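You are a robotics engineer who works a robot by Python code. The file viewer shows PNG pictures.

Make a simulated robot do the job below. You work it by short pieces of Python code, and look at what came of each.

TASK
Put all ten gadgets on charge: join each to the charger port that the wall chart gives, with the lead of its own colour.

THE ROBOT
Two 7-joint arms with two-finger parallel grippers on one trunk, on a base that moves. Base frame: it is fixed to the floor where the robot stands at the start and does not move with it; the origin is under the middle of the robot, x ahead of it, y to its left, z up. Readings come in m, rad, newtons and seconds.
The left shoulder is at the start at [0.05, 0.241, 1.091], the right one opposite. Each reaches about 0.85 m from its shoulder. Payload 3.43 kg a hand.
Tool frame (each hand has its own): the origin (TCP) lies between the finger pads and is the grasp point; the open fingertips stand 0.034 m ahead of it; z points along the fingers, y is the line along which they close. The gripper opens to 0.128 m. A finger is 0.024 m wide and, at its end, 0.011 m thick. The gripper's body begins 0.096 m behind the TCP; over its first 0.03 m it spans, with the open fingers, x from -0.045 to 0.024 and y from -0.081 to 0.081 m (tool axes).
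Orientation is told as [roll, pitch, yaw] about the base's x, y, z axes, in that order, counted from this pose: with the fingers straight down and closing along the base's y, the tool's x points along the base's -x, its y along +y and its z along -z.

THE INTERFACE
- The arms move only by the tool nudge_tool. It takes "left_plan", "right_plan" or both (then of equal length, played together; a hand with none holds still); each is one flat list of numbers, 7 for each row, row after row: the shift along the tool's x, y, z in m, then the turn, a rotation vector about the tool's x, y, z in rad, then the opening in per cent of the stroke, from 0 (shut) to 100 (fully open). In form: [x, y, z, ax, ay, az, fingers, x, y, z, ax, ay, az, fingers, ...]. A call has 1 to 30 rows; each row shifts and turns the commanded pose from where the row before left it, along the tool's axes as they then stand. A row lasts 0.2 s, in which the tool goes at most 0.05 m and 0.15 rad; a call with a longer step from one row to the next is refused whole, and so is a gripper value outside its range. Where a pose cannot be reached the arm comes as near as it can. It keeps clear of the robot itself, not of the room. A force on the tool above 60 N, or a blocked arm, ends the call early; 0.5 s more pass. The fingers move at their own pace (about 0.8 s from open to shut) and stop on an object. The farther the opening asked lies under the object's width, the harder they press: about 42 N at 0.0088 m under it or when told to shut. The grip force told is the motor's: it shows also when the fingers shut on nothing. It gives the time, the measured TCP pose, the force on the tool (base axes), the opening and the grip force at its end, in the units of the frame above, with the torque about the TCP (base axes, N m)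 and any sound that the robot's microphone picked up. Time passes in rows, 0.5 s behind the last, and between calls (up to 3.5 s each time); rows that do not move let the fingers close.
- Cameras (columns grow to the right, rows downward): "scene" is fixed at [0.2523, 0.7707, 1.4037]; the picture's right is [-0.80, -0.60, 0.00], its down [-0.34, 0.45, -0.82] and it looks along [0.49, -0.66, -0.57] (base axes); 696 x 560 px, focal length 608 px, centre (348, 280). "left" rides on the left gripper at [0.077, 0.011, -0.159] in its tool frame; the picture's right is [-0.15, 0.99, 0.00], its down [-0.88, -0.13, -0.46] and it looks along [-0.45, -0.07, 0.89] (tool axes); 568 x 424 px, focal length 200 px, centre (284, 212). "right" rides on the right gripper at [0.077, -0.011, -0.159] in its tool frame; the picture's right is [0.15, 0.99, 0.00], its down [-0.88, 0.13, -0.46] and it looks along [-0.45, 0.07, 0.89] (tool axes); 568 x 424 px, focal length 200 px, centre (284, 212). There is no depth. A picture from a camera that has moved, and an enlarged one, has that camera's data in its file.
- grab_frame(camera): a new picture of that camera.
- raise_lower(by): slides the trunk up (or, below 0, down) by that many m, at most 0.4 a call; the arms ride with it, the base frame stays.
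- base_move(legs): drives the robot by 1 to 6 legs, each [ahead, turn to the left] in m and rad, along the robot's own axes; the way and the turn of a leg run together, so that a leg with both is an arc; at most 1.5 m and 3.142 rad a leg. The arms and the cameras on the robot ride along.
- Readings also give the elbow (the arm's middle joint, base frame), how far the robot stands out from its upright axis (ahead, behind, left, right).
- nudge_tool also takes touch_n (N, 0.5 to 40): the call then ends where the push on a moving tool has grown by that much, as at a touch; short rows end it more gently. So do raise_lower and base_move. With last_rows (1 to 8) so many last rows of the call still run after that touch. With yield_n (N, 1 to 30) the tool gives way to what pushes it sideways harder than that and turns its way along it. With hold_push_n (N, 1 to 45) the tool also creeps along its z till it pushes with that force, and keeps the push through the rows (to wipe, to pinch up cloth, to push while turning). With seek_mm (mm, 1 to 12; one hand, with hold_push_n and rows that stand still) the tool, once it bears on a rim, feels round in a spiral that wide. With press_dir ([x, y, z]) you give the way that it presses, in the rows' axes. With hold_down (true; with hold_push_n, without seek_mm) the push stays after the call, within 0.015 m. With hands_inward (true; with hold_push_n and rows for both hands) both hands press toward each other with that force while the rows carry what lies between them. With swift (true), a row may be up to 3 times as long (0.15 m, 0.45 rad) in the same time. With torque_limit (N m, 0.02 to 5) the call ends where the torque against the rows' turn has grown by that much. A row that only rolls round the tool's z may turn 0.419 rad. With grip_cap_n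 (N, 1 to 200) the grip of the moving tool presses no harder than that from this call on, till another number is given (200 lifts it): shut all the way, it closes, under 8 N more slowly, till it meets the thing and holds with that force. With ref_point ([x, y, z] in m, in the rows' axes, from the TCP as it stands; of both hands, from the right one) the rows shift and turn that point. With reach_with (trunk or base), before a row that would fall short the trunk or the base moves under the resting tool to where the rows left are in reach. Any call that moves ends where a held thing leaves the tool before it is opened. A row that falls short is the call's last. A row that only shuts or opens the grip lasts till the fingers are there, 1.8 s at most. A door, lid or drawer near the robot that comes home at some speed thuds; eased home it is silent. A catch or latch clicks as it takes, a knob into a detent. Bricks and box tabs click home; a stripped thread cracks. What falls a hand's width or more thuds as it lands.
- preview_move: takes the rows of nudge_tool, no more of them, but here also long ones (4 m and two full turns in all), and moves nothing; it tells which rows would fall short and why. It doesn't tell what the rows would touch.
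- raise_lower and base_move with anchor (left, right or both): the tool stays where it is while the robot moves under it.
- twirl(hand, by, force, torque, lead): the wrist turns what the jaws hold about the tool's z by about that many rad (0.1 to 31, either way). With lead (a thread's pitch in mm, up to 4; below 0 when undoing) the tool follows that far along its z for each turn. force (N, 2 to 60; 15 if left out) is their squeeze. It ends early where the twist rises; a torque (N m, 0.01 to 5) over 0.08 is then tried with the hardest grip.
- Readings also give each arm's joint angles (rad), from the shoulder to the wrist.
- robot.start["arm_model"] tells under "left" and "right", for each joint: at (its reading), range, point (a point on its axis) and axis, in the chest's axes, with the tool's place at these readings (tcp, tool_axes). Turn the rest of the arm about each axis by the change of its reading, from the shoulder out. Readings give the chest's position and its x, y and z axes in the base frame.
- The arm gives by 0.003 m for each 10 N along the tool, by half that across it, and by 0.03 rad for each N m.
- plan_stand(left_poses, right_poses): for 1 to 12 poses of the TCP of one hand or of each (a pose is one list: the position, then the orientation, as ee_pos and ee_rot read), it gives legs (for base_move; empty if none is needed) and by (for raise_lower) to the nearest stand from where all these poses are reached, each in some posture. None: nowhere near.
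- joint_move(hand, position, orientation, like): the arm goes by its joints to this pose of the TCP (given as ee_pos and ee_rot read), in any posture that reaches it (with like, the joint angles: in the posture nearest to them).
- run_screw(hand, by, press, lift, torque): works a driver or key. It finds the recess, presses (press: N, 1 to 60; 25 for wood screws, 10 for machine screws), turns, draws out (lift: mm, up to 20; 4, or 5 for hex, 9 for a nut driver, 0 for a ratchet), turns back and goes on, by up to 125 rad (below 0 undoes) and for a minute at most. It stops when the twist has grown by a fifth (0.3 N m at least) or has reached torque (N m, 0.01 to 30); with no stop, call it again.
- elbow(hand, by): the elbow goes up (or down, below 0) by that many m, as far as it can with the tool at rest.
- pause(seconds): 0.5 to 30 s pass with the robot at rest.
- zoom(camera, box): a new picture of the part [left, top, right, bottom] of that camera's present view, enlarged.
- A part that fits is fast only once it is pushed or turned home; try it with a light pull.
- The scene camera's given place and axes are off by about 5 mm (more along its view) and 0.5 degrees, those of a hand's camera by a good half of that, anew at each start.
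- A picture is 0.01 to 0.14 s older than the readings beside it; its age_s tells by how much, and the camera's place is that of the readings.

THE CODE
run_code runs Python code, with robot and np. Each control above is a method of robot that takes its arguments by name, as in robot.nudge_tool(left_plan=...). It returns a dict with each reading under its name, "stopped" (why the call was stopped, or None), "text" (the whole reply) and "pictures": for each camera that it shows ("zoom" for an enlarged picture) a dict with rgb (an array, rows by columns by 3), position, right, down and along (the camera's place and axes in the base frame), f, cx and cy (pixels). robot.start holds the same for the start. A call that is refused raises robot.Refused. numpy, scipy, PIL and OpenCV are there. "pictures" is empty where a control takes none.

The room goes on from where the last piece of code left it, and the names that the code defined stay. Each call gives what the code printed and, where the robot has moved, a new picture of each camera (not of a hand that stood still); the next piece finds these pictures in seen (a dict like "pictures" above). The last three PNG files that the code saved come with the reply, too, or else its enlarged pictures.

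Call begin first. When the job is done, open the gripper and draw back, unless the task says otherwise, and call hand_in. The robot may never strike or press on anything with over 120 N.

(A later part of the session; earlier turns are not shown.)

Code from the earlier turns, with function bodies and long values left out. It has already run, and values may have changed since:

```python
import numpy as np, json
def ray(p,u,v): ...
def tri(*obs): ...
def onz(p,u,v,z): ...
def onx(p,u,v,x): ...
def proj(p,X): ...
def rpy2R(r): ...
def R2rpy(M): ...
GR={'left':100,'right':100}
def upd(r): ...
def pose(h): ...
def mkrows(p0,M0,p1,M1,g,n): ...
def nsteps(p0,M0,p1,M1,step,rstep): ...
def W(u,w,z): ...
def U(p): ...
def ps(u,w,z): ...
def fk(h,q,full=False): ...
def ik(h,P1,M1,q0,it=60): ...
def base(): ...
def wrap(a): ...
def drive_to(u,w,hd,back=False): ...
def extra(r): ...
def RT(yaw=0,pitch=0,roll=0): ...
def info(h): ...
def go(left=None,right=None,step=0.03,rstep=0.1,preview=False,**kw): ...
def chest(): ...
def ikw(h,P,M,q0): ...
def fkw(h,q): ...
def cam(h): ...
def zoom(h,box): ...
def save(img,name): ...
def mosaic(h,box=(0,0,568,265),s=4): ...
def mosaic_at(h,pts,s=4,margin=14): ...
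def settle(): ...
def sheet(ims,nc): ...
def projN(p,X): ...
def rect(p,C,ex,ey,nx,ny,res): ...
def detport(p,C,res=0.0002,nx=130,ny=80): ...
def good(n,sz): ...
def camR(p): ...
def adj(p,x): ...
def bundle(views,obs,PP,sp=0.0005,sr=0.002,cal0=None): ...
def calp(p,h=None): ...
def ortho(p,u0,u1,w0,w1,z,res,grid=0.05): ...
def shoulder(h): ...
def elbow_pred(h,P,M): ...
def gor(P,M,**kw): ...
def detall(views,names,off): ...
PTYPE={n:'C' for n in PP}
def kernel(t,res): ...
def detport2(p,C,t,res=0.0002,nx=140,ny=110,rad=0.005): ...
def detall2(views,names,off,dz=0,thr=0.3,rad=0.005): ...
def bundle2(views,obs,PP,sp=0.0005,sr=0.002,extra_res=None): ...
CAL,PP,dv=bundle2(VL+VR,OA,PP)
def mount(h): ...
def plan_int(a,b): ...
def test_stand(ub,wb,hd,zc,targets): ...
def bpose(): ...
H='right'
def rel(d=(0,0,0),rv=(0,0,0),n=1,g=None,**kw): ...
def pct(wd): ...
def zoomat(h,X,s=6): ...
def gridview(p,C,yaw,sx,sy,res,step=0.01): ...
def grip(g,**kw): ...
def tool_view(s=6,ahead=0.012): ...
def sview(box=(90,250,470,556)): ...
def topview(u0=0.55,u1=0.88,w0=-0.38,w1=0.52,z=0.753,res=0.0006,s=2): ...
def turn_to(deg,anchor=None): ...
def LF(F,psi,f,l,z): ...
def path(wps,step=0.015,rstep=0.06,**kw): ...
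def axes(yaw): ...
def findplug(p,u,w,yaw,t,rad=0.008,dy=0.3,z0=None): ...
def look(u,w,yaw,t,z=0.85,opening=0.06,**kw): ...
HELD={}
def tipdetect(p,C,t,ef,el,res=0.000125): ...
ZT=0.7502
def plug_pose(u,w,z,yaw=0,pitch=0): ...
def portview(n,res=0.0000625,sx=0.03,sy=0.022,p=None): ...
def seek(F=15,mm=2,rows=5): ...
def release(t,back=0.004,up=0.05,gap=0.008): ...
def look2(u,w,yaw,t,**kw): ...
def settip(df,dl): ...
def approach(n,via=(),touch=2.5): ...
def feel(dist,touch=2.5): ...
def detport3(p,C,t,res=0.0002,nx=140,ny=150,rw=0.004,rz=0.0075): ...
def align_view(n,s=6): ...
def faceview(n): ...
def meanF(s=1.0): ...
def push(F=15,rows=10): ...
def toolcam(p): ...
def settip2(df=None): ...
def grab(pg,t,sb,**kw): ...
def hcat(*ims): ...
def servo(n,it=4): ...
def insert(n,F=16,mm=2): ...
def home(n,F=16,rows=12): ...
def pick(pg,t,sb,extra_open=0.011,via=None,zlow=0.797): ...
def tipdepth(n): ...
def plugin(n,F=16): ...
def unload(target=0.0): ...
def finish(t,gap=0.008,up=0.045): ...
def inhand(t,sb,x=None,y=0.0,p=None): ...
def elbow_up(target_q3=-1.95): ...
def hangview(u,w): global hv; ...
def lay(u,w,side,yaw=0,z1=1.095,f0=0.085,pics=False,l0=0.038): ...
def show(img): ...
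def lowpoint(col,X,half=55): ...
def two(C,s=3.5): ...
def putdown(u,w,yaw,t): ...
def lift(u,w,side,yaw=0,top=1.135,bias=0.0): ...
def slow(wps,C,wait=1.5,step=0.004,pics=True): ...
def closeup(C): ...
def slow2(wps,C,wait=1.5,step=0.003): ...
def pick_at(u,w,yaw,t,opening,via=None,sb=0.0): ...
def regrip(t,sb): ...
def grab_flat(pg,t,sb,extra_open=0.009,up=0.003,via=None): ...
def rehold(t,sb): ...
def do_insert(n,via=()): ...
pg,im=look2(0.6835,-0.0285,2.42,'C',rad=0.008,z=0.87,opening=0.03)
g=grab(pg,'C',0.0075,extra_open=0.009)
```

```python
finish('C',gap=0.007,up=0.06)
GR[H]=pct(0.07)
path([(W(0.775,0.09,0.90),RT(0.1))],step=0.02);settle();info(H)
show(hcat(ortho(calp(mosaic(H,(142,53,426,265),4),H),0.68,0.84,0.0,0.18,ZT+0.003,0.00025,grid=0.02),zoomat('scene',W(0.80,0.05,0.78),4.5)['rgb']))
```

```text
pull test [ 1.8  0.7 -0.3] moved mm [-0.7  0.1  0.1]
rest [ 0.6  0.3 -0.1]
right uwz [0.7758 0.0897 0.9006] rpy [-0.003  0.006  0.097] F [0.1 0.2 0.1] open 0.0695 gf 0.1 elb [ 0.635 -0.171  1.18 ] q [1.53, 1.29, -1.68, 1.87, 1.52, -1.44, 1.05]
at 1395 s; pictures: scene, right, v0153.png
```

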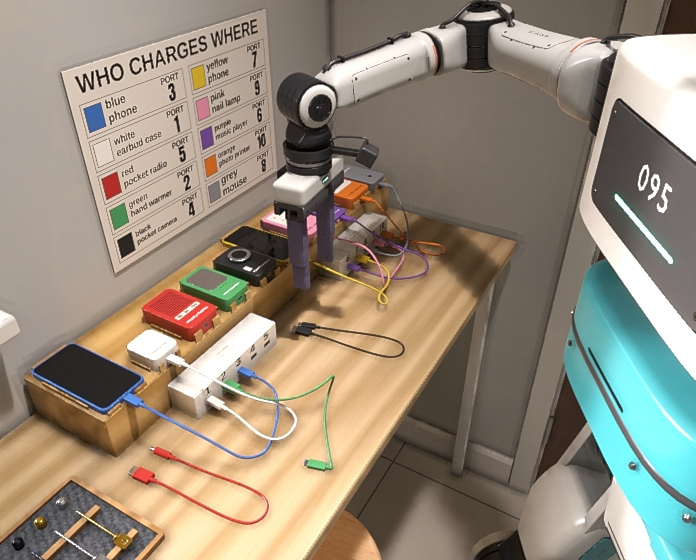

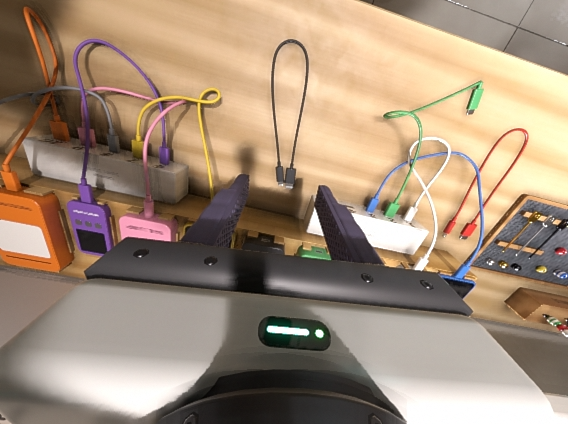

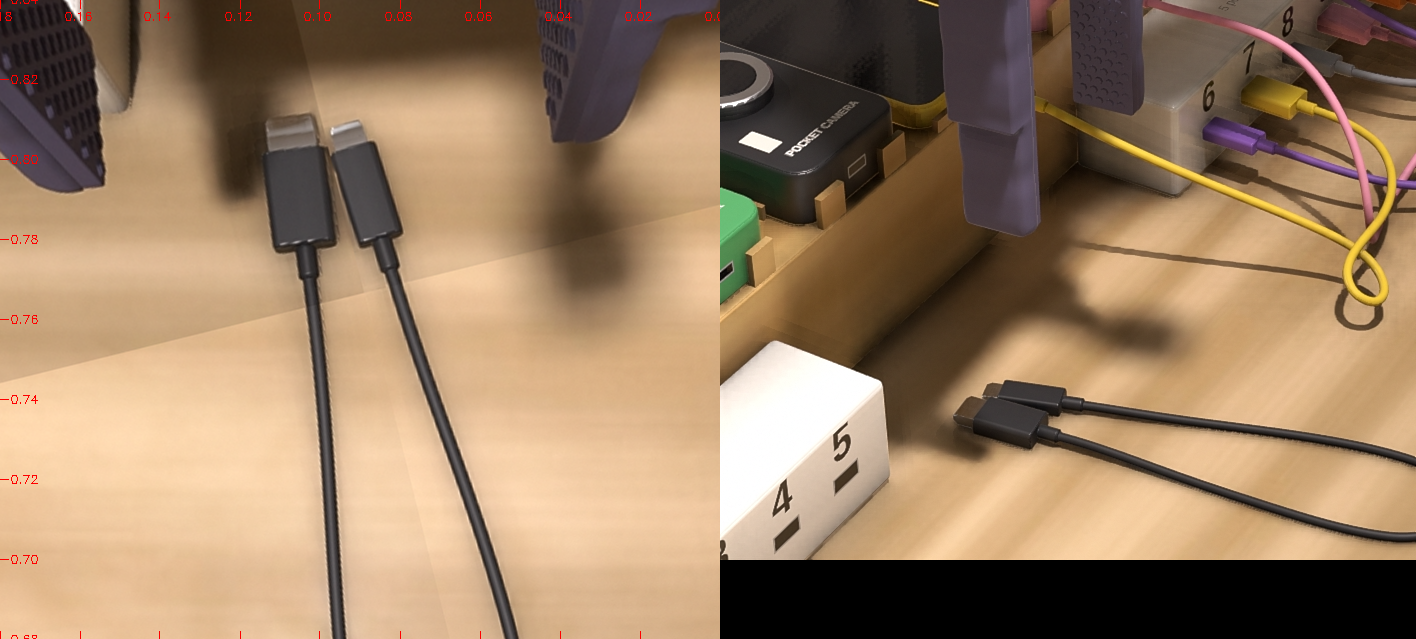

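```python
GR[H]=0
path([(W(0.789,0.0815,0.85),RT(0.25))],step=0.012);settle()
path([(W(0.789,0.0815,0.80),RT(0.25))],step=0.006);settle();info(H)
a=zoomat('scene',W(0.79,0.08,0.76),8)['rgb']
P=U(pose(H)[0]);rel((0.789-P[0],0.0815-P[1],-0.003),n=2)
r=rel((0,0,-0.010),n=10,touch_n=2);info(H);print(r['stopped'])
show(hcat(a,zoomat('scene',W(0.79,0.08,0.76),8)['rgb']))
```

```text
right uwz [0.79   0.0806 0.7997] rpy [-0.004 -0.001  0.248] F [-0.2 -0.1  0.1] open 0.0001 gf 32.6 elb [ 0.652 -0.155  1.149] q [1.32, 1.22, -1.74, 1.72, 1.42, -1.19, 0.85]
right uwz [0.79   0.0827 0.7894] rpy [-0.004 -0.001  0.248] F [ 0.4 -0.3 -0.7] open 0.0001 gf 32.4 elb [ 0.649 -0.154  1.147] q [1.31, 1.21, -1.75, 1.71, 1.4, -1.17, 0.86]
stopped in row 9 (right hand): the force on the tool changed by as much as was asked; the commanded pose now lies on the row's line, as far along as the tool got
at 1402 s; pictures: scene, right, v0154.png
```

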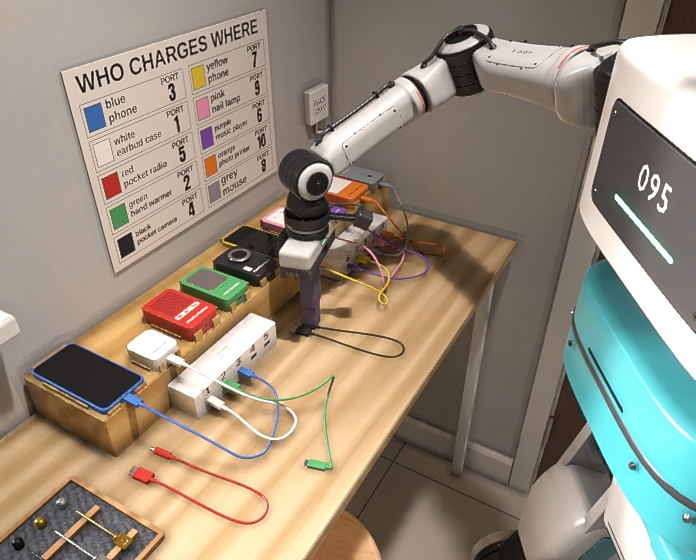

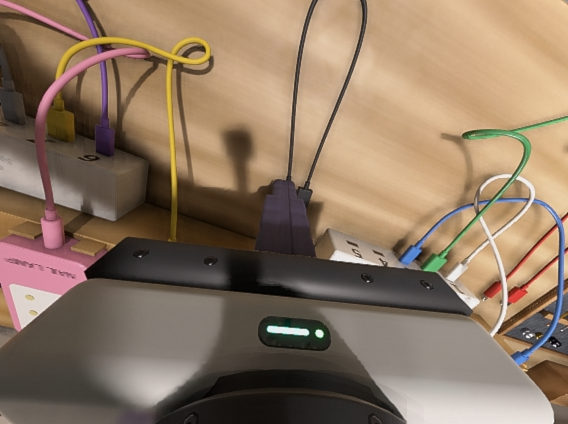

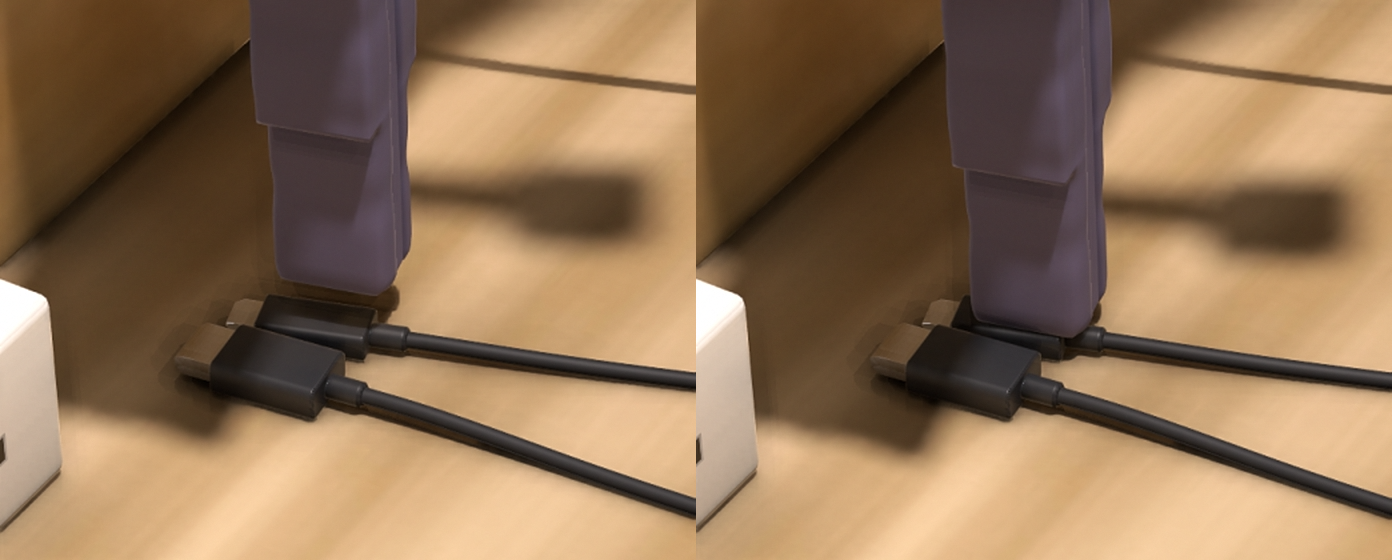

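```python
rel((0,0,-0.0005),n=3,hold_push_n=3);info(H)
rel((-0.003,-0.032,0),n=16,hold_push_n=3);info(H)
a=zoomat('scene',W(0.79,0.07,0.76),8)['rgb']
rel((0,0,0.03),n=5)
pg,im=look2(0.7905,0.105,0.1,'A',rad=0.012,z=0.87,opening=0.04);info(H);show(hcat(a,im))
```

```text
right uwz [0.7898 0.0826 0.7894] rpy [-0.001 -0.005  0.249] F [ 1.6 -0.3  5.3] open 0.0001 gf 32.5 elb [ 0.65  -0.154  1.151] q [1.3, 1.21, -1.75, 1.71, 1.4, -1.16, 0.86]
right uwz [0.786  0.049  0.7892] rpy [-0.003 -0.001  0.248] F [-1.  -0.3  0.7] open 0.0001 gf 32.9 elb [ 0.633 -0.175  1.151] q [1.29, 1.3, -1.74, 1.74, 1.4, -1.15, 0.8]
plug [0.7879 0.1141 0.25  ]
right uwz [0.7859 0.1064 0.8694] rpy [0.002 0.    0.103] F [ 0.1  0.1 -0.6] open 0.0401 gf 0.1 elb [ 0.648 -0.157  1.165] q [1.41, 1.22, -1.62, 1.8, 1.47, -1.38, 1.05]
at 1410 s; pictures: scene, right, v0155.png
```

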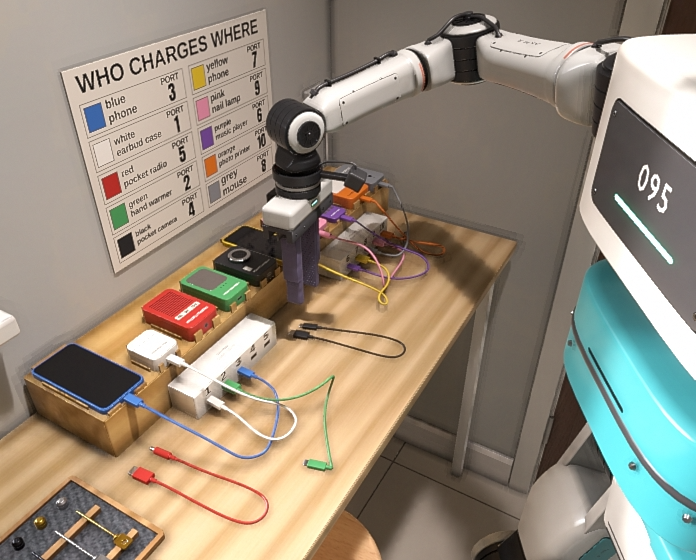

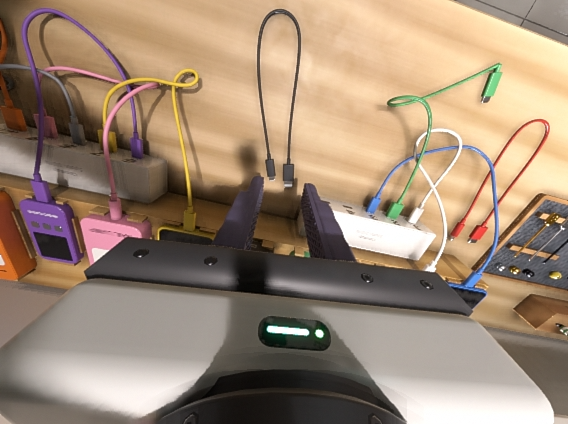

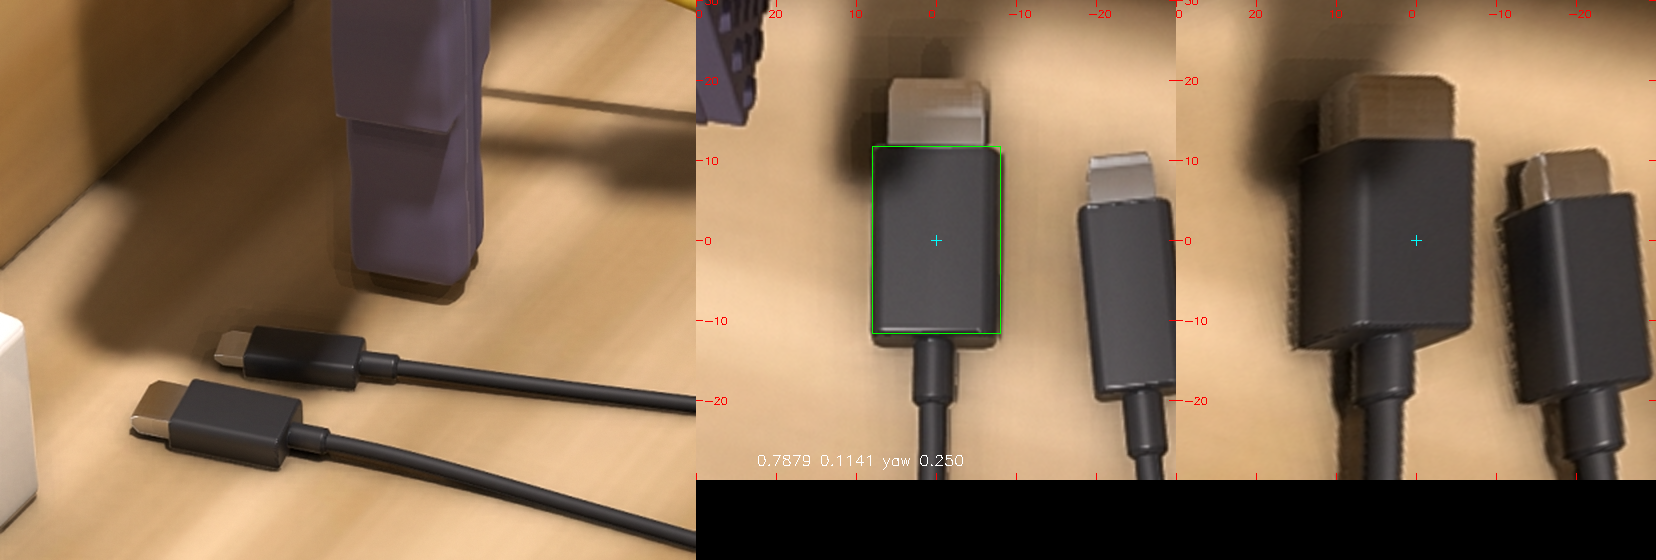

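```python
F=(pg[0],pg[1]);yw=0.27;op=0.07;GR[H]=pct(op)
l0=-0.0145+op/2+0.0055
path([(LF(F,yw,-0.034,l0,0.84),RT(yw)),(LF(F,yw,-0.034,l0,0.80),RT(yw))],step=0.008);settle()
e=U(LF(F,yw,-0.034,l0,0.792)-pose(H)[0]);rel(e,n=3);r=rel((0,0,-0.011),n=11,touch_n=2.5);info(H)
if pose(H)[0][2]<0.786:
    rel((0,0,0.0008));ef,el=axes(yw)
    rel(U(-el*0.03),n=15);settle();info(H)
    a=zoomat('scene',W(0.78,0.08,0.76),8)['rgb']
    rel(U(el*0.004),n=2);rel((0,0,0.03),n=5)
    pg,im=look2(pg[0],pg[1],pg[2],'A',rad=0.012,z=0.87,opening=0.04);info(H);show(hcat(a,im))
```

```text
right uwz [0.7494 0.1308 0.7842] rpy [0.002 0.003 0.273] F [-0.2 -1.1  1. ] open 0.07 gf 0.1 elb [ 0.66  -0.133  1.137] q [1.26, 1.12, -1.72, 1.81, 1.33, -1.19, 1.04]
right uwz [0.7577 0.1006 0.7857] rpy [0.002 0.003 0.273] F [-0.2  0.1  0.5] open 0.07 gf 0.0 elb [ 0.646 -0.152  1.14 ] q [1.25, 1.19, -1.72, 1.81, 1.34, -1.18, 0.96]
plug [0.7882 0.114  0.22  ]
right uwz [0.7844 0.1127 0.8714] rpy [-0.003  0.     0.252] F [-0.7 -0.5 -0.8] open 0.0401 gf 0.0 elb [ 0.65  -0.154  1.164] q [1.39, 1.21, -1.6, 1.81, 1.46, -1.4, 0.93]
at 1424 s; pictures: scene, right, v0156.png
```

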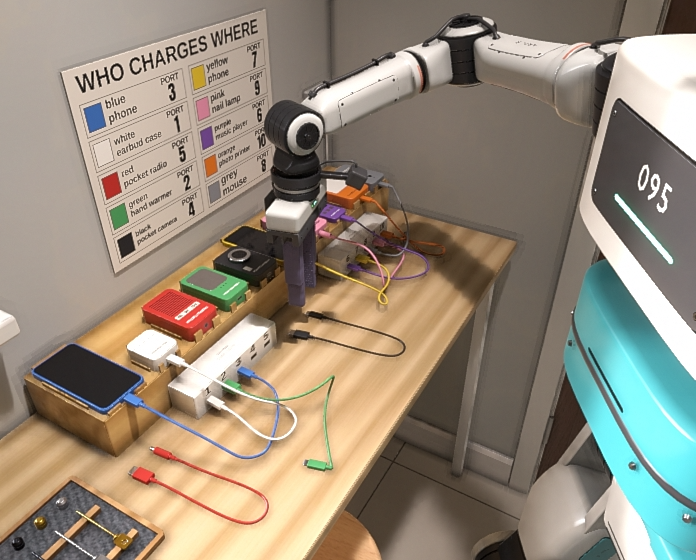

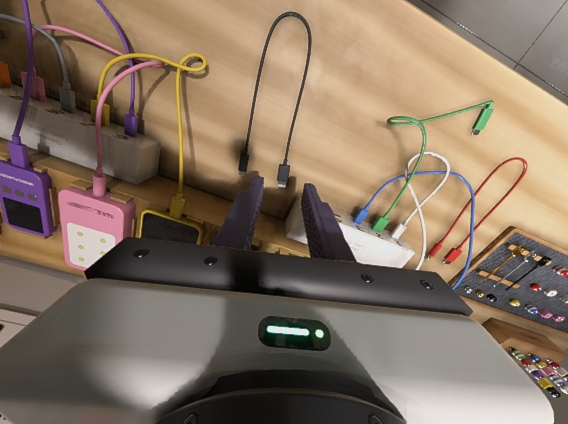

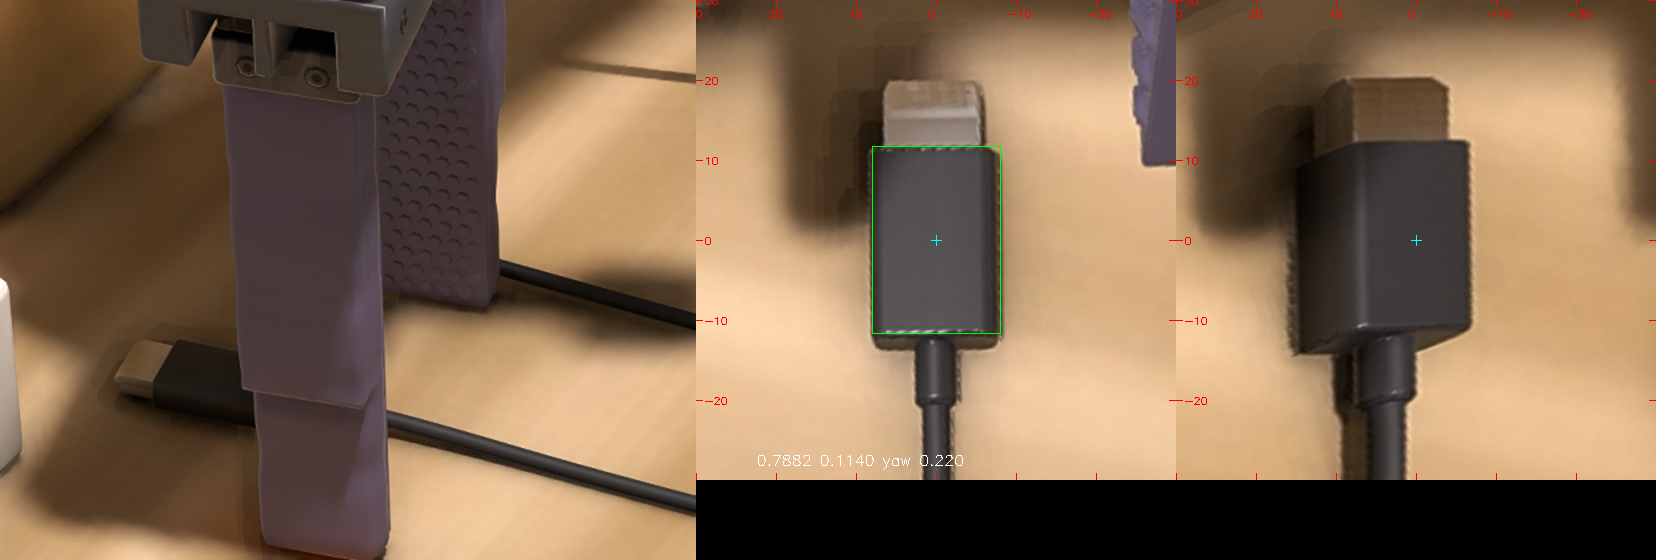

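```python
g=grab((pg[0],pg[1],0.23),'A',0.005,extra_open=0.009)
if g is not None:
    show(g)
    pu=U(PP['p4']);print(pu,PTYPE['p4'])
    path([(W(0.772,0.112,0.803),RT(0.2)),plug_pose(0.796,0.16,0.772),plug_pose(0.798,pu[1],0.771)],step=0.005,rstep=0.03);settle();info(H)
    show(zoomat('scene',W(0.74,0.15,0.77),3.5)['rgb'])
```

```text
touch z 0.784 True
right uwz [0.7854 0.112  0.7843] rpy [0.004 0.002 0.233] F [ 0.5  0.8 -0.1] open 0.0147 gf 41.7 elb [ 0.661 -0.133  1.136] q [1.25, 1.13, -1.69, 1.68, 1.38, -1.18, 0.93]
tip_t [-0.0225  0.      0.0303]
[0.8127 0.2088 0.7694] A
right uwz [0.7768 0.2079 0.8011] rpy [ 0.001  0.001 -0.002] F [ 0.4 -0.7 -0.5] open 0.0147 gf 41.6 elb [ 0.686 -0.067  1.123] q [1.27, 0.89, -1.62, 1.61, 1.37, -1.3, 1.32]
at 1438 s; pictures: scene, right, v0157.png, v0158.png
```

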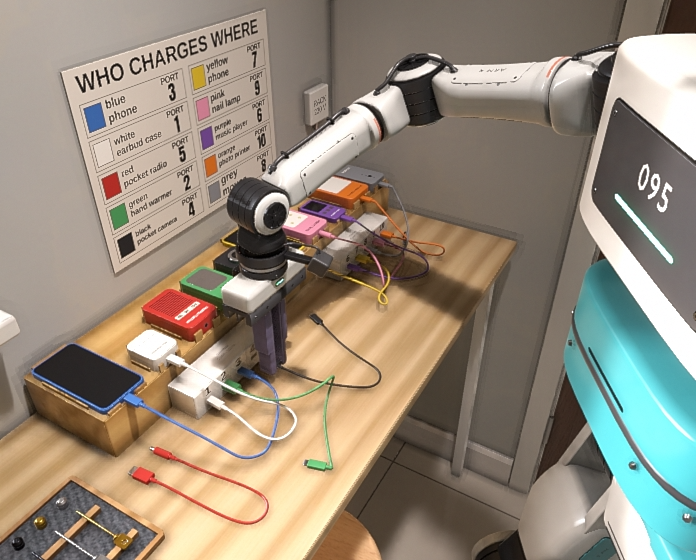

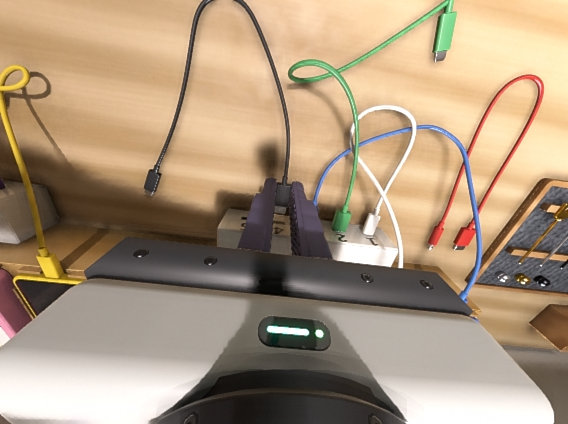

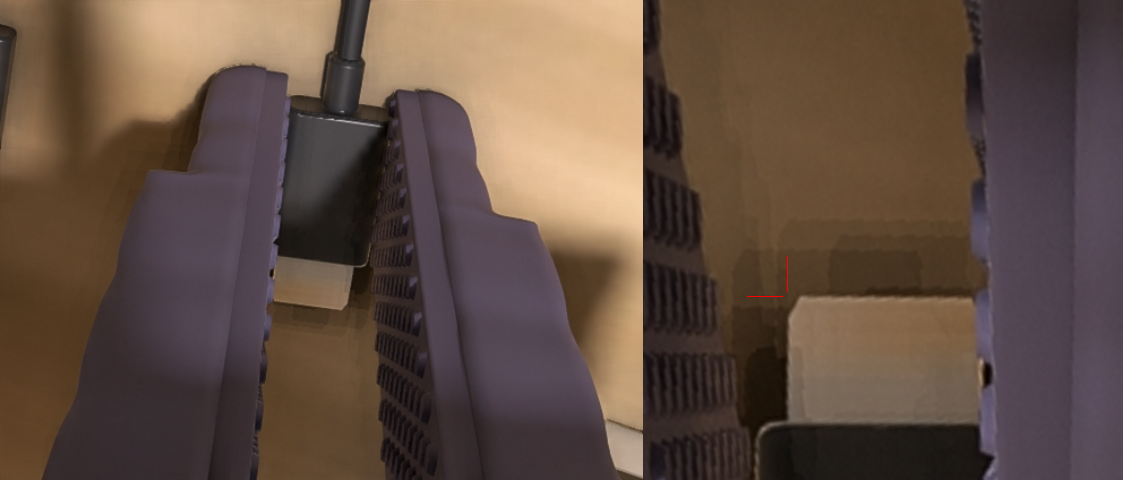

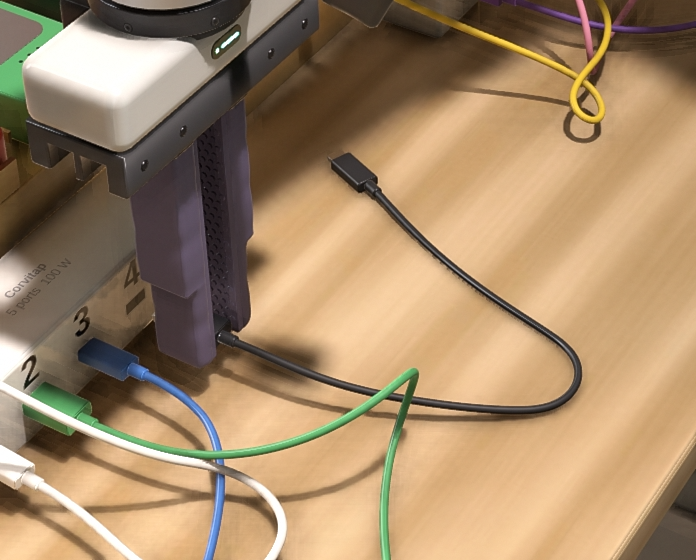

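```python
snap=do_insert('p4')
```

```text
right uwz [0.783  0.2096 0.8   ] rpy [ 0.001  0.001 -0.002] F [ 0.3  0.2 -0.5] open 0.0147 gf 41.5 elb [ 0.686 -0.062  1.124] q [1.29, 0.88, -1.65, 1.58, 1.39, -1.28, 1.3]
p4 score 0.44 port-map [-0.1  1.1 -0. ] port-tip [7.9 0.2 0.8] by ee [ 7.2 -0.8 -0.3] ypr [-0.003 -0.    -0.002]
p4 score 0.44 port-map [-0.1  1.1 -0. ] port-tip [7.9 0.2 0.8] by ee [ 7.2 -0.8 -0.3] ypr [-0.003 -0.    -0.002]
p4 score 0.43 port-map [-0.7  1.1 -0.3] port-tip [ 6.3 -0.3 -0. ] by ee [ 7.  -0.9 -0.4] ypr [-0.004  0.    -0.005]
servo True -0.0002835853154146183 9.330666214064351e-05
advance [ 8.4 -0.2  1.5] tip-port [1.2 0.9 1.7] clock 1442.6 snap False
right uwz [0.7917 0.2096 0.8016] rpy [0.003 0.009 0.001] F [-6.6 -0.9  2.8] open 0.0147 gf 41.8 elb [ 0.689 -0.058  1.125] q [1.29, 0.87, -1.64, 1.53, 1.41, -1.29, 1.26]
  >> heard: snap
advance [ 7.7 -0.2 -0.4] tip-port [8.5 0.6 1. ] clock 1445.2 snap True
right uwz [0.7994 0.2094 0.8012] rpy [0.    0.023 0.003] F [-16.2  -1.7   5.9] open 0.0147 gf 41.3 elb [ 0.691 -0.056  1.119] q [1.29, 0.85, -1.63, 1.48, 1.43, -1.3, 1.22]
snap True
at 1445 s; pictures: scene, right, v0159.png
```

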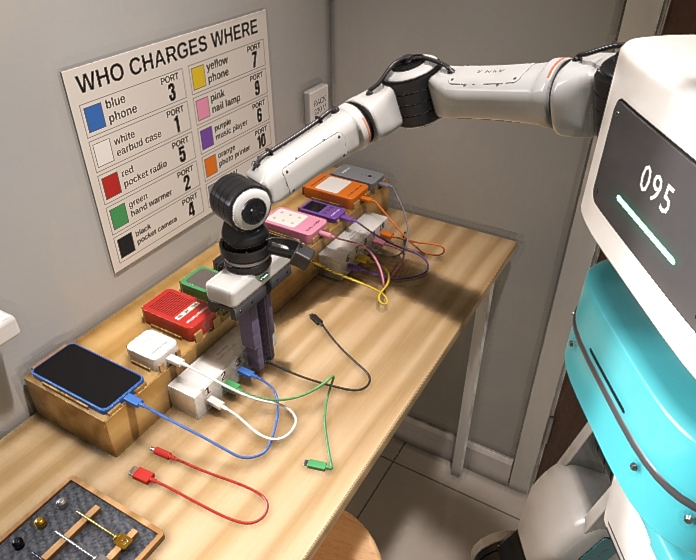

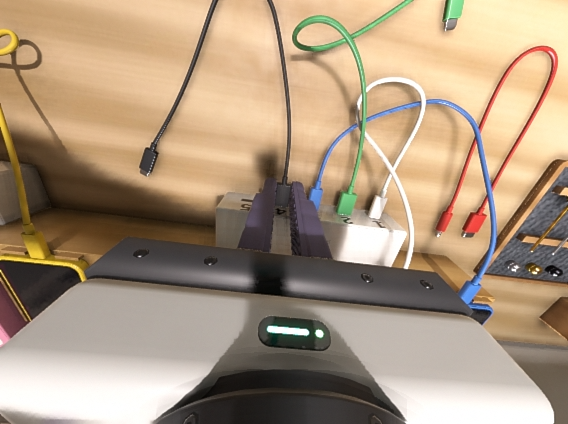

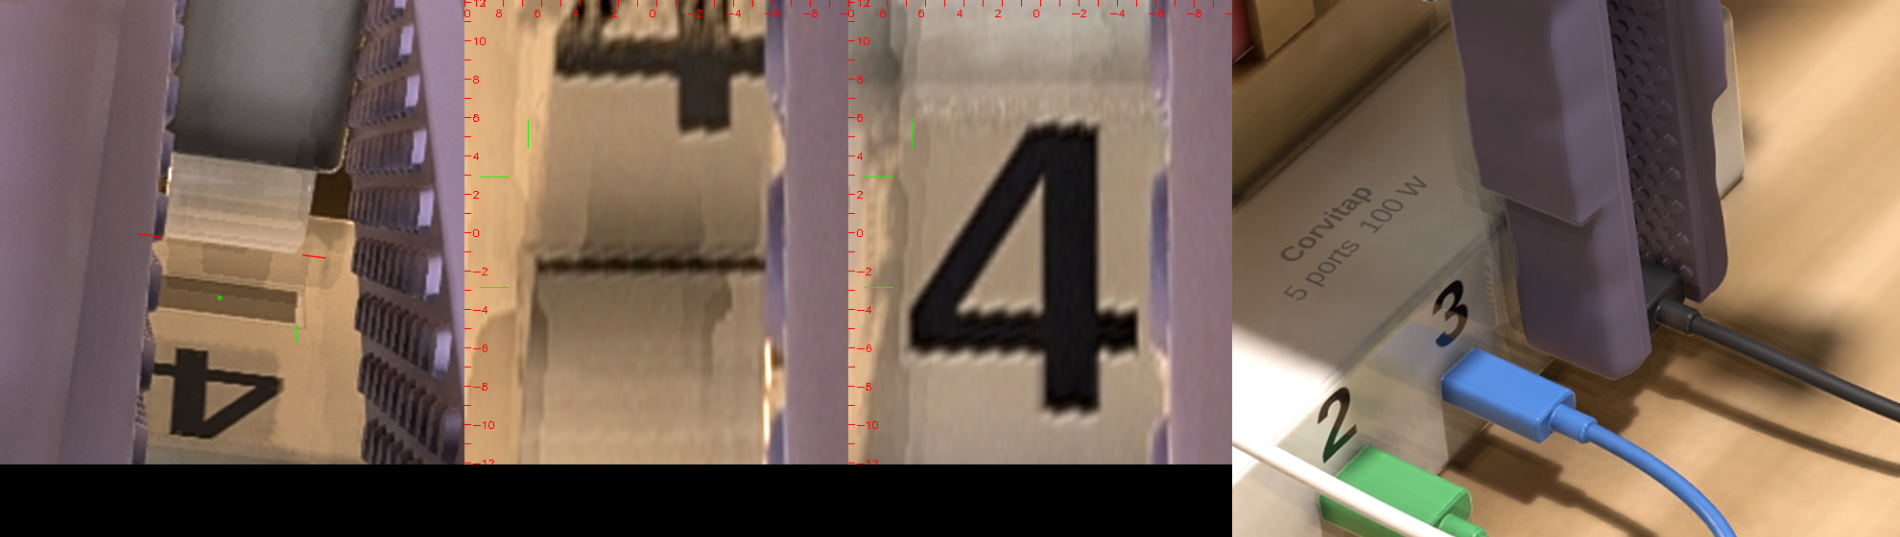

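```python
finish('A',gap=0.005,up=0.08)
path([(W(0.77,0.09,0.89),RT(-0.2))],step=0.02)
pg,im=look2(0.78,0.065,-0.35,'C',rad=0.015,z=0.87,opening=0.035);info(H);show(hcat(im,zoomat('scene',W(pg[0],pg[1],0.757),10)['rgb']))
```

```text
pull test [ 2.4  0.8 -0.7] moved mm [-0.1 -0.1 -0.1]
rest [ 0.1 -0.3 -0.1]
plug [ 0.7896  0.0671 -0.41  ]
right uwz [0.7794 0.066  0.8706] rpy [ 0.    -0.001 -0.35 ] F [-1.   0.3  0. ] open 0.0347 gf 0.1 elb [ 0.625 -0.186  1.162] q [1.37, 1.35, -1.58, 1.87, 1.47, -1.39, 1.44]
at 1462 s; pictures: scene, right, v0160.png
```

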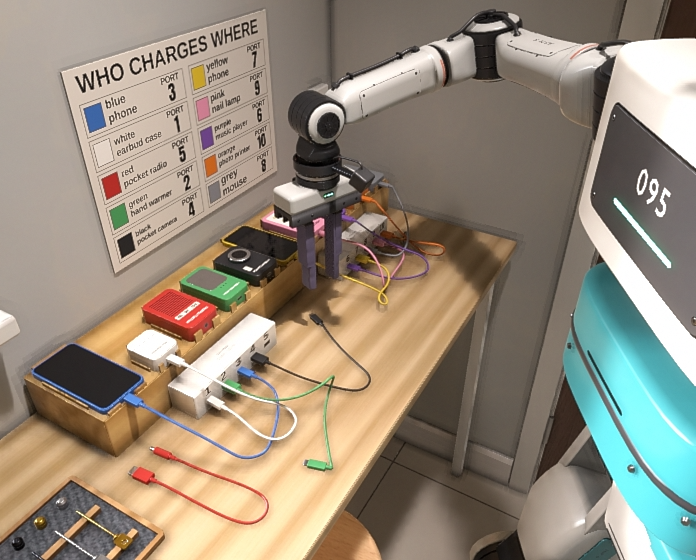

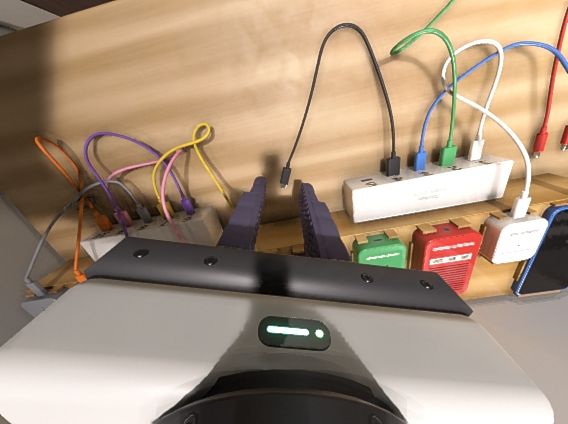

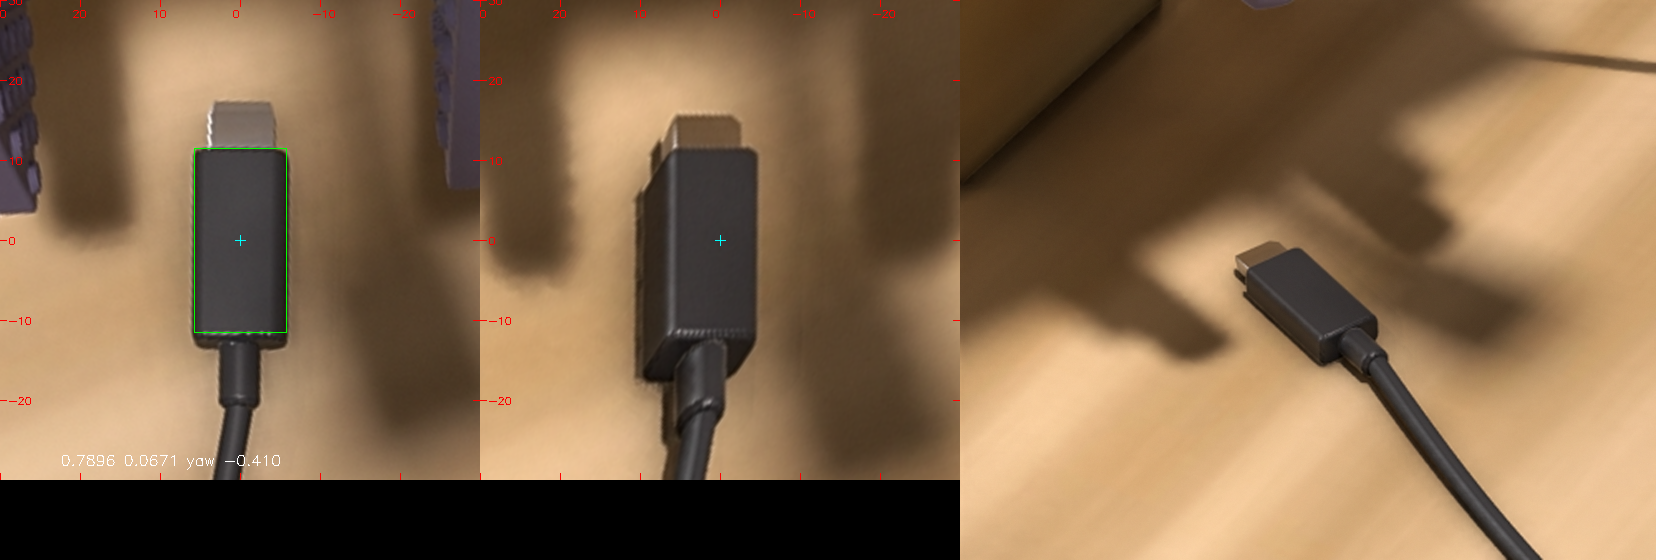

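```python
g=grab(pg,'C',0.009,extra_open=0.009)
if g is not None:
    show(g)
    path([(W(0.785,0.072,0.85),RT(-0.2)),(W(0.815,0.087,0.866),RT(0))],step=0.006,rstep=0.04);settle();info(H)
    if HELD['tip_t'][0]<-0.0238: snap=do_insert('black')
```

```text
touch z 0.784 True
right uwz [0.7805 0.0725 0.7841] rpy [-0.003  0.002 -0.413] F [-0.3  0.  -0.3] open 0.0109 gf 41.7 elb [ 0.642 -0.164  1.145] q [1.27, 1.24, -1.73, 1.74, 1.39, -1.16, 1.52]
tip_t [-0.0272  0.      0.031 ]
right uwz [0.815  0.0865 0.8659] rpy [ 0.002  0.002 -0.004] F [ 0.2 -0.9 -0.4] open 0.0109 gf 42.2 elb [ 0.647 -0.157  1.16 ] q [1.4, 1.23, -1.61, 1.69, 1.49, -1.38, 1.03]
right uwz [0.8342 0.0878 0.8603] rpy [-0.001  0.001 -0.   ] F [-0.3  0.1 -0.3] open 0.0109 gf 42.1 elb [ 0.653 -0.146  1.157] q [1.39, 1.19, -1.61, 1.6, 1.5, -1.37, 0.99]
black score 0.27 port-map [ 0.8 -0.2  0.5] port-tip [5.4 0.3 1.8] by ee [ 5.4 -0.9  1.1] ypr [-0.003 -0.003  0.002]
black score 0.27 port-map [ 0.8 -0.2  0.5] port-tip [5.4 0.3 1.8] by ee [ 5.4 -0.9  1.1] ypr [-0.003 -0.003  0.002]
black score 0.28 port-map [ 0.6 -0.3  0.3] port-tip [ 7.5  0.2 -1.7] by ee [ 7.6 -0.1 -1. ] ypr [-0.003 -0.003  0.002]
servo True 0.00016728111506329464 -0.0004653390589195974
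advance [ 8.3 -1.  -0.1] tip-port [ 0.5 -0.8  0.7] clock 1479.7 snap False
right uwz [0.8404 0.0861 0.8623] rpy [-0.001  0.008  0.002] F [-7.4 -0.2  2.8] open 0.0109 gf 42.1 elb [ 0.658 -0.143  1.16 ] q [1.39, 1.17, -1.6, 1.56, 1.51, -1.38, 0.96]
  >> heard: snap
advance [6.1 0.3 1.6] tip-port [ 6.1 -0.6  1.9] clock 1482.3 snap True
right uwz [0.8465 0.0864 0.8639] rpy [-0.004  0.023  0.002] F [-15.4  -0.8   3.1] open 0.0109 gf 42.4 elb [ 0.662 -0.137  1.159] q [1.39, 1.14, -1.59, 1.5, 1.53, -1.4, 0.92]
snap True
at 1482 s; pictures: scene, right, v0161.png, v0162.png
```

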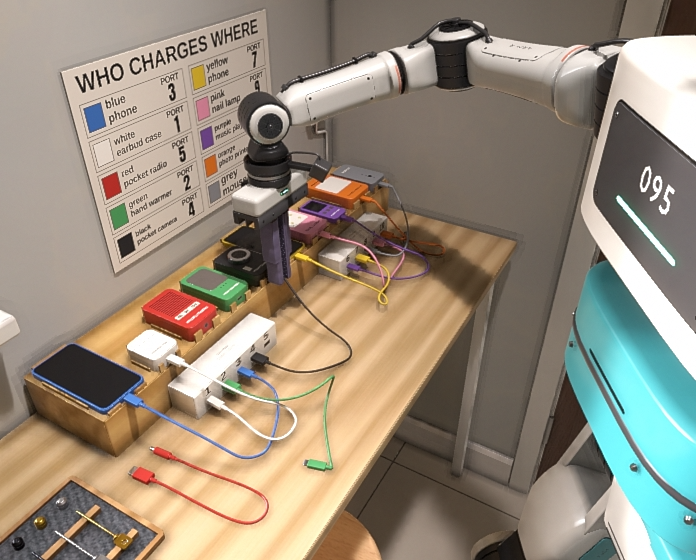

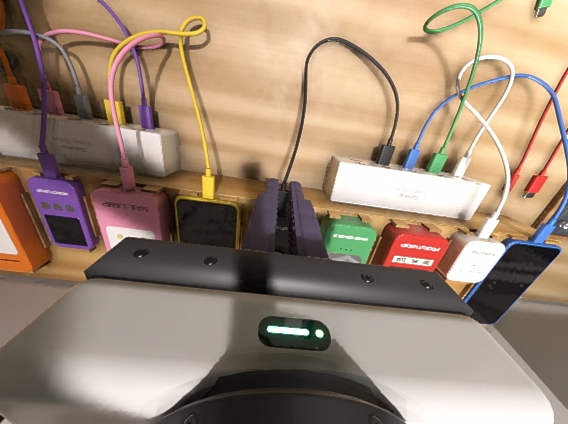

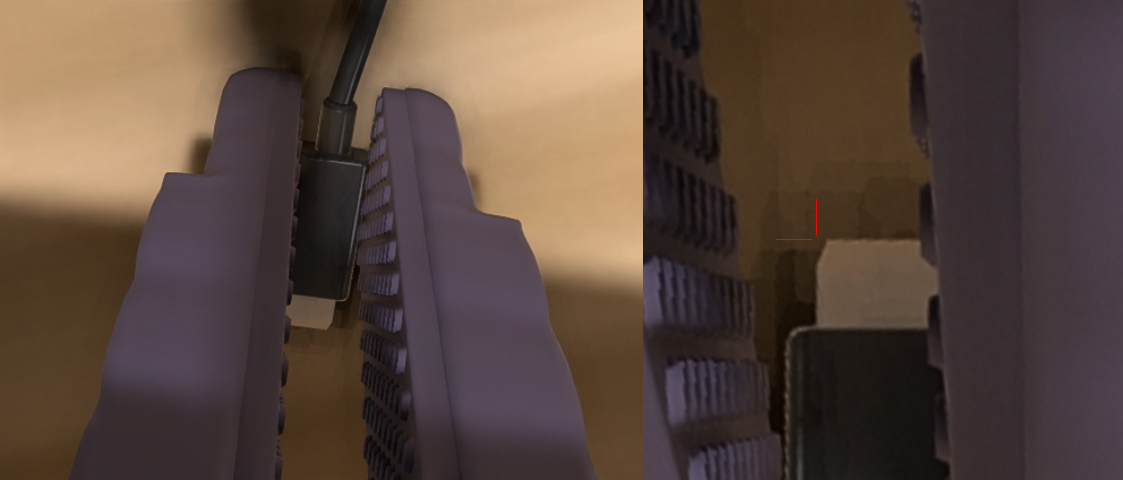

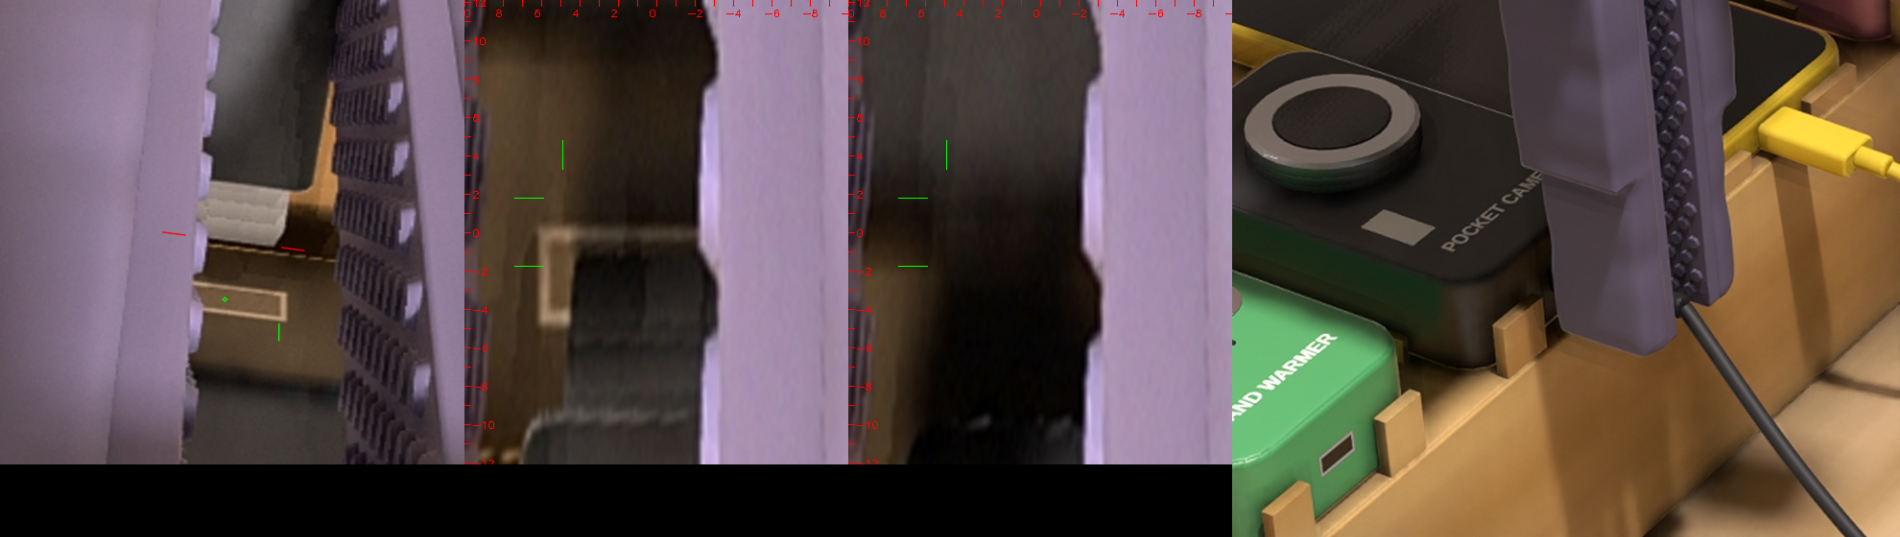

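```python
finish('C',gap=0.007,up=0.06)
path([(W(0.74,0.15,0.93),RT(0.1)),(W(0.65,0.29,0.90),RT(0.2))],step=0.025)
pg,im=look2(0.629,0.32,0.25,'C',rad=0.012,z=0.87,opening=0.035);info(H);show(hcat(im,zoomat('scene',W(pg[0],pg[1],0.757),6)['rgb']))
```

```text
pull test [ 2.5 -0.5 -0.1] moved mm [-1.6  0.2  0.3]
rest [-0.9 -0.   0.5]
plug [0.6272 0.32   0.28  ]
right uwz [0.6247 0.319  0.8714] rpy [ 0.005 -0.003  0.252] F [-0.1  0.2  0.7] open 0.0349 gf 0.1 elb [0.701 0.033 1.136] q [1.41, 0.59, -1.63, 1.91, 1.4, -1.47, 1.64]
at 1499 s; pictures: scene, right, v0163.png
```

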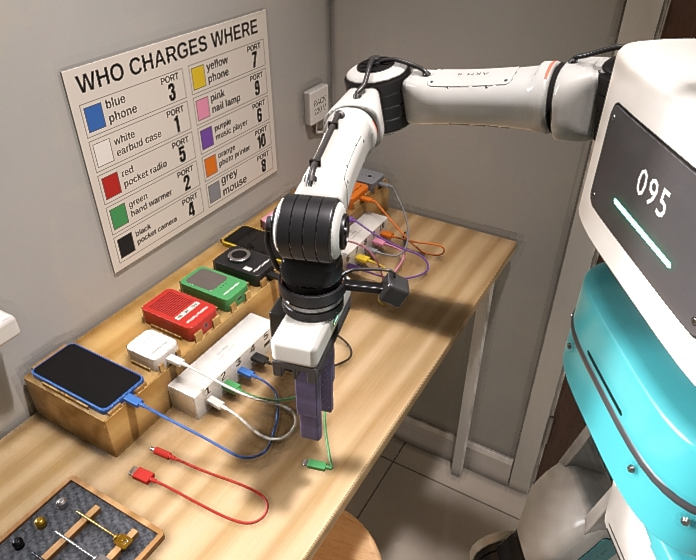

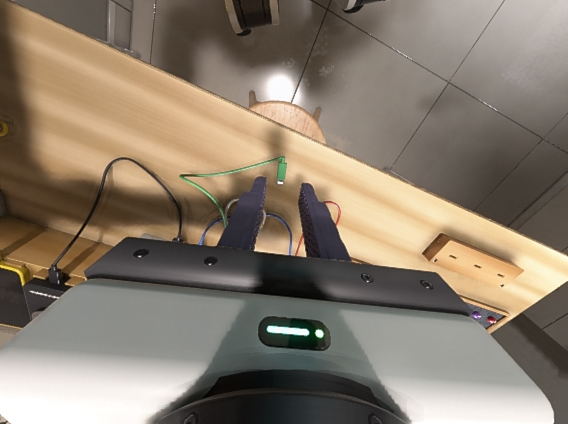

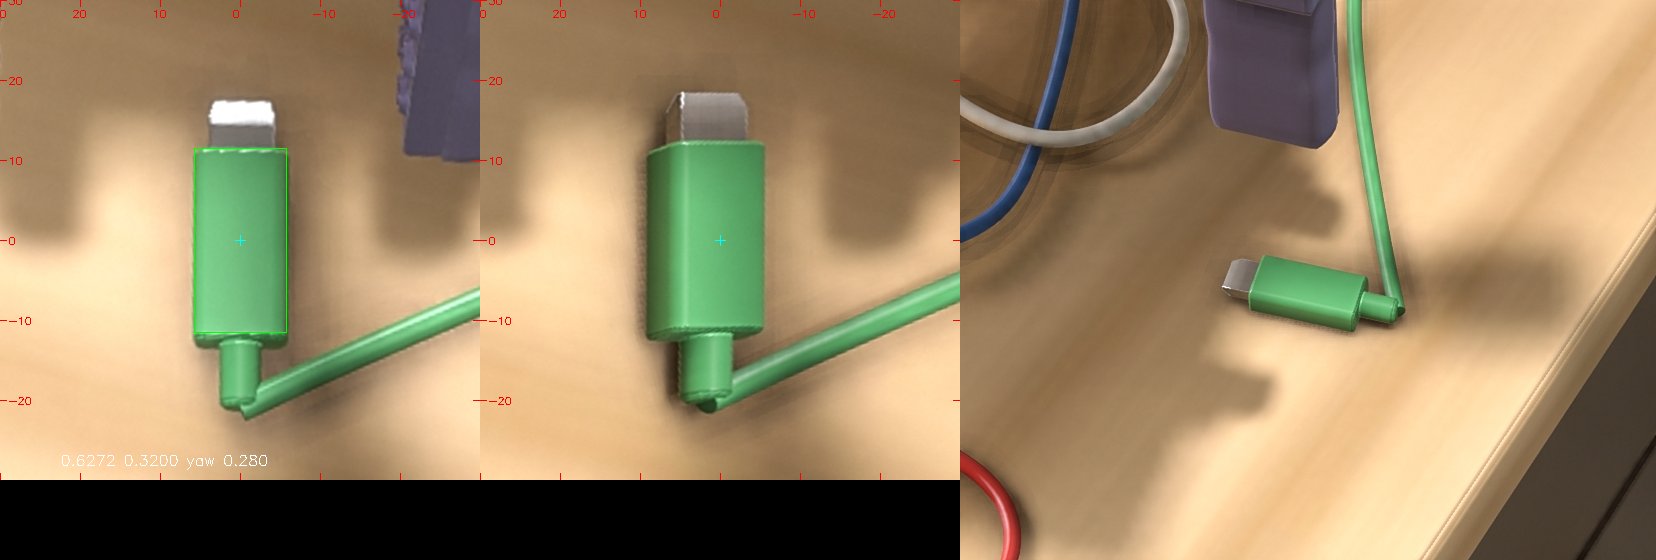

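```python
g=pick(pg,'C',-0.0055,extra_open=0.007)
if g is not None:
    tail=LF(pg,pg[2],-0.020,0,0);tu=U(tail);P=U(pose(H)[0]);dist=np.hypot(*(P-tu)[:2]);print(tu,dist)
    rel((0,0,0.002),n=2)
    path([(LF(tu,y,dist,0,0.788),RT(y)) for y in (0.55,0.85,1.15,1.45)],step=0.004,rstep=0.05);settle()
    rel((0,0,-0.007),n=7,touch_n=2.5);rel((0,0,0.0006));upd(robot.pause(seconds=1));info(H)
    a=tool_view()['rgb']
    grip(pct(0.0175));settle();ef,el=axes(1.45)
    rel(U(-ef*0.014),n=8);settle();info(H)
    show(hcat(g,a,tool_view()['rgb']))
```

```text
touch z 0.7833 True
right uwz [0.6328 0.3217 0.7843] rpy [-0.007  0.003  0.281] F [ 0.3 -0.1 -0.5] open 0.0108 gf 42.5 elb [0.694 0.038 1.096] q [1.26, 0.55, -1.7, 1.77, 1.25, -1.35, 1.56]
[0.608  0.3145 0.    ] 0.025817738925731686
right uwz [0.6123 0.3402 0.7857] rpy [-0.001 -0.004  1.445] F [0.6 0.8 0. ] open 0.0108 gf 42.2 elb [0.693 0.061 1.107] q [1.32, 0.47, -1.78, 1.76, 1.28, -1.3, 0.48]
right uwz [0.6099 0.3278 0.7866] rpy [-0.001 -0.004  1.445] F [ 0.2 -0.2 -0.1] open 0.0176 gf 0.1 elb [0.694 0.052 1.109] q [1.32, 0.51, -1.79, 1.82, 1.26, -1.3, 0.49]
at 1520 s; pictures: scene, right, v0164.png
```

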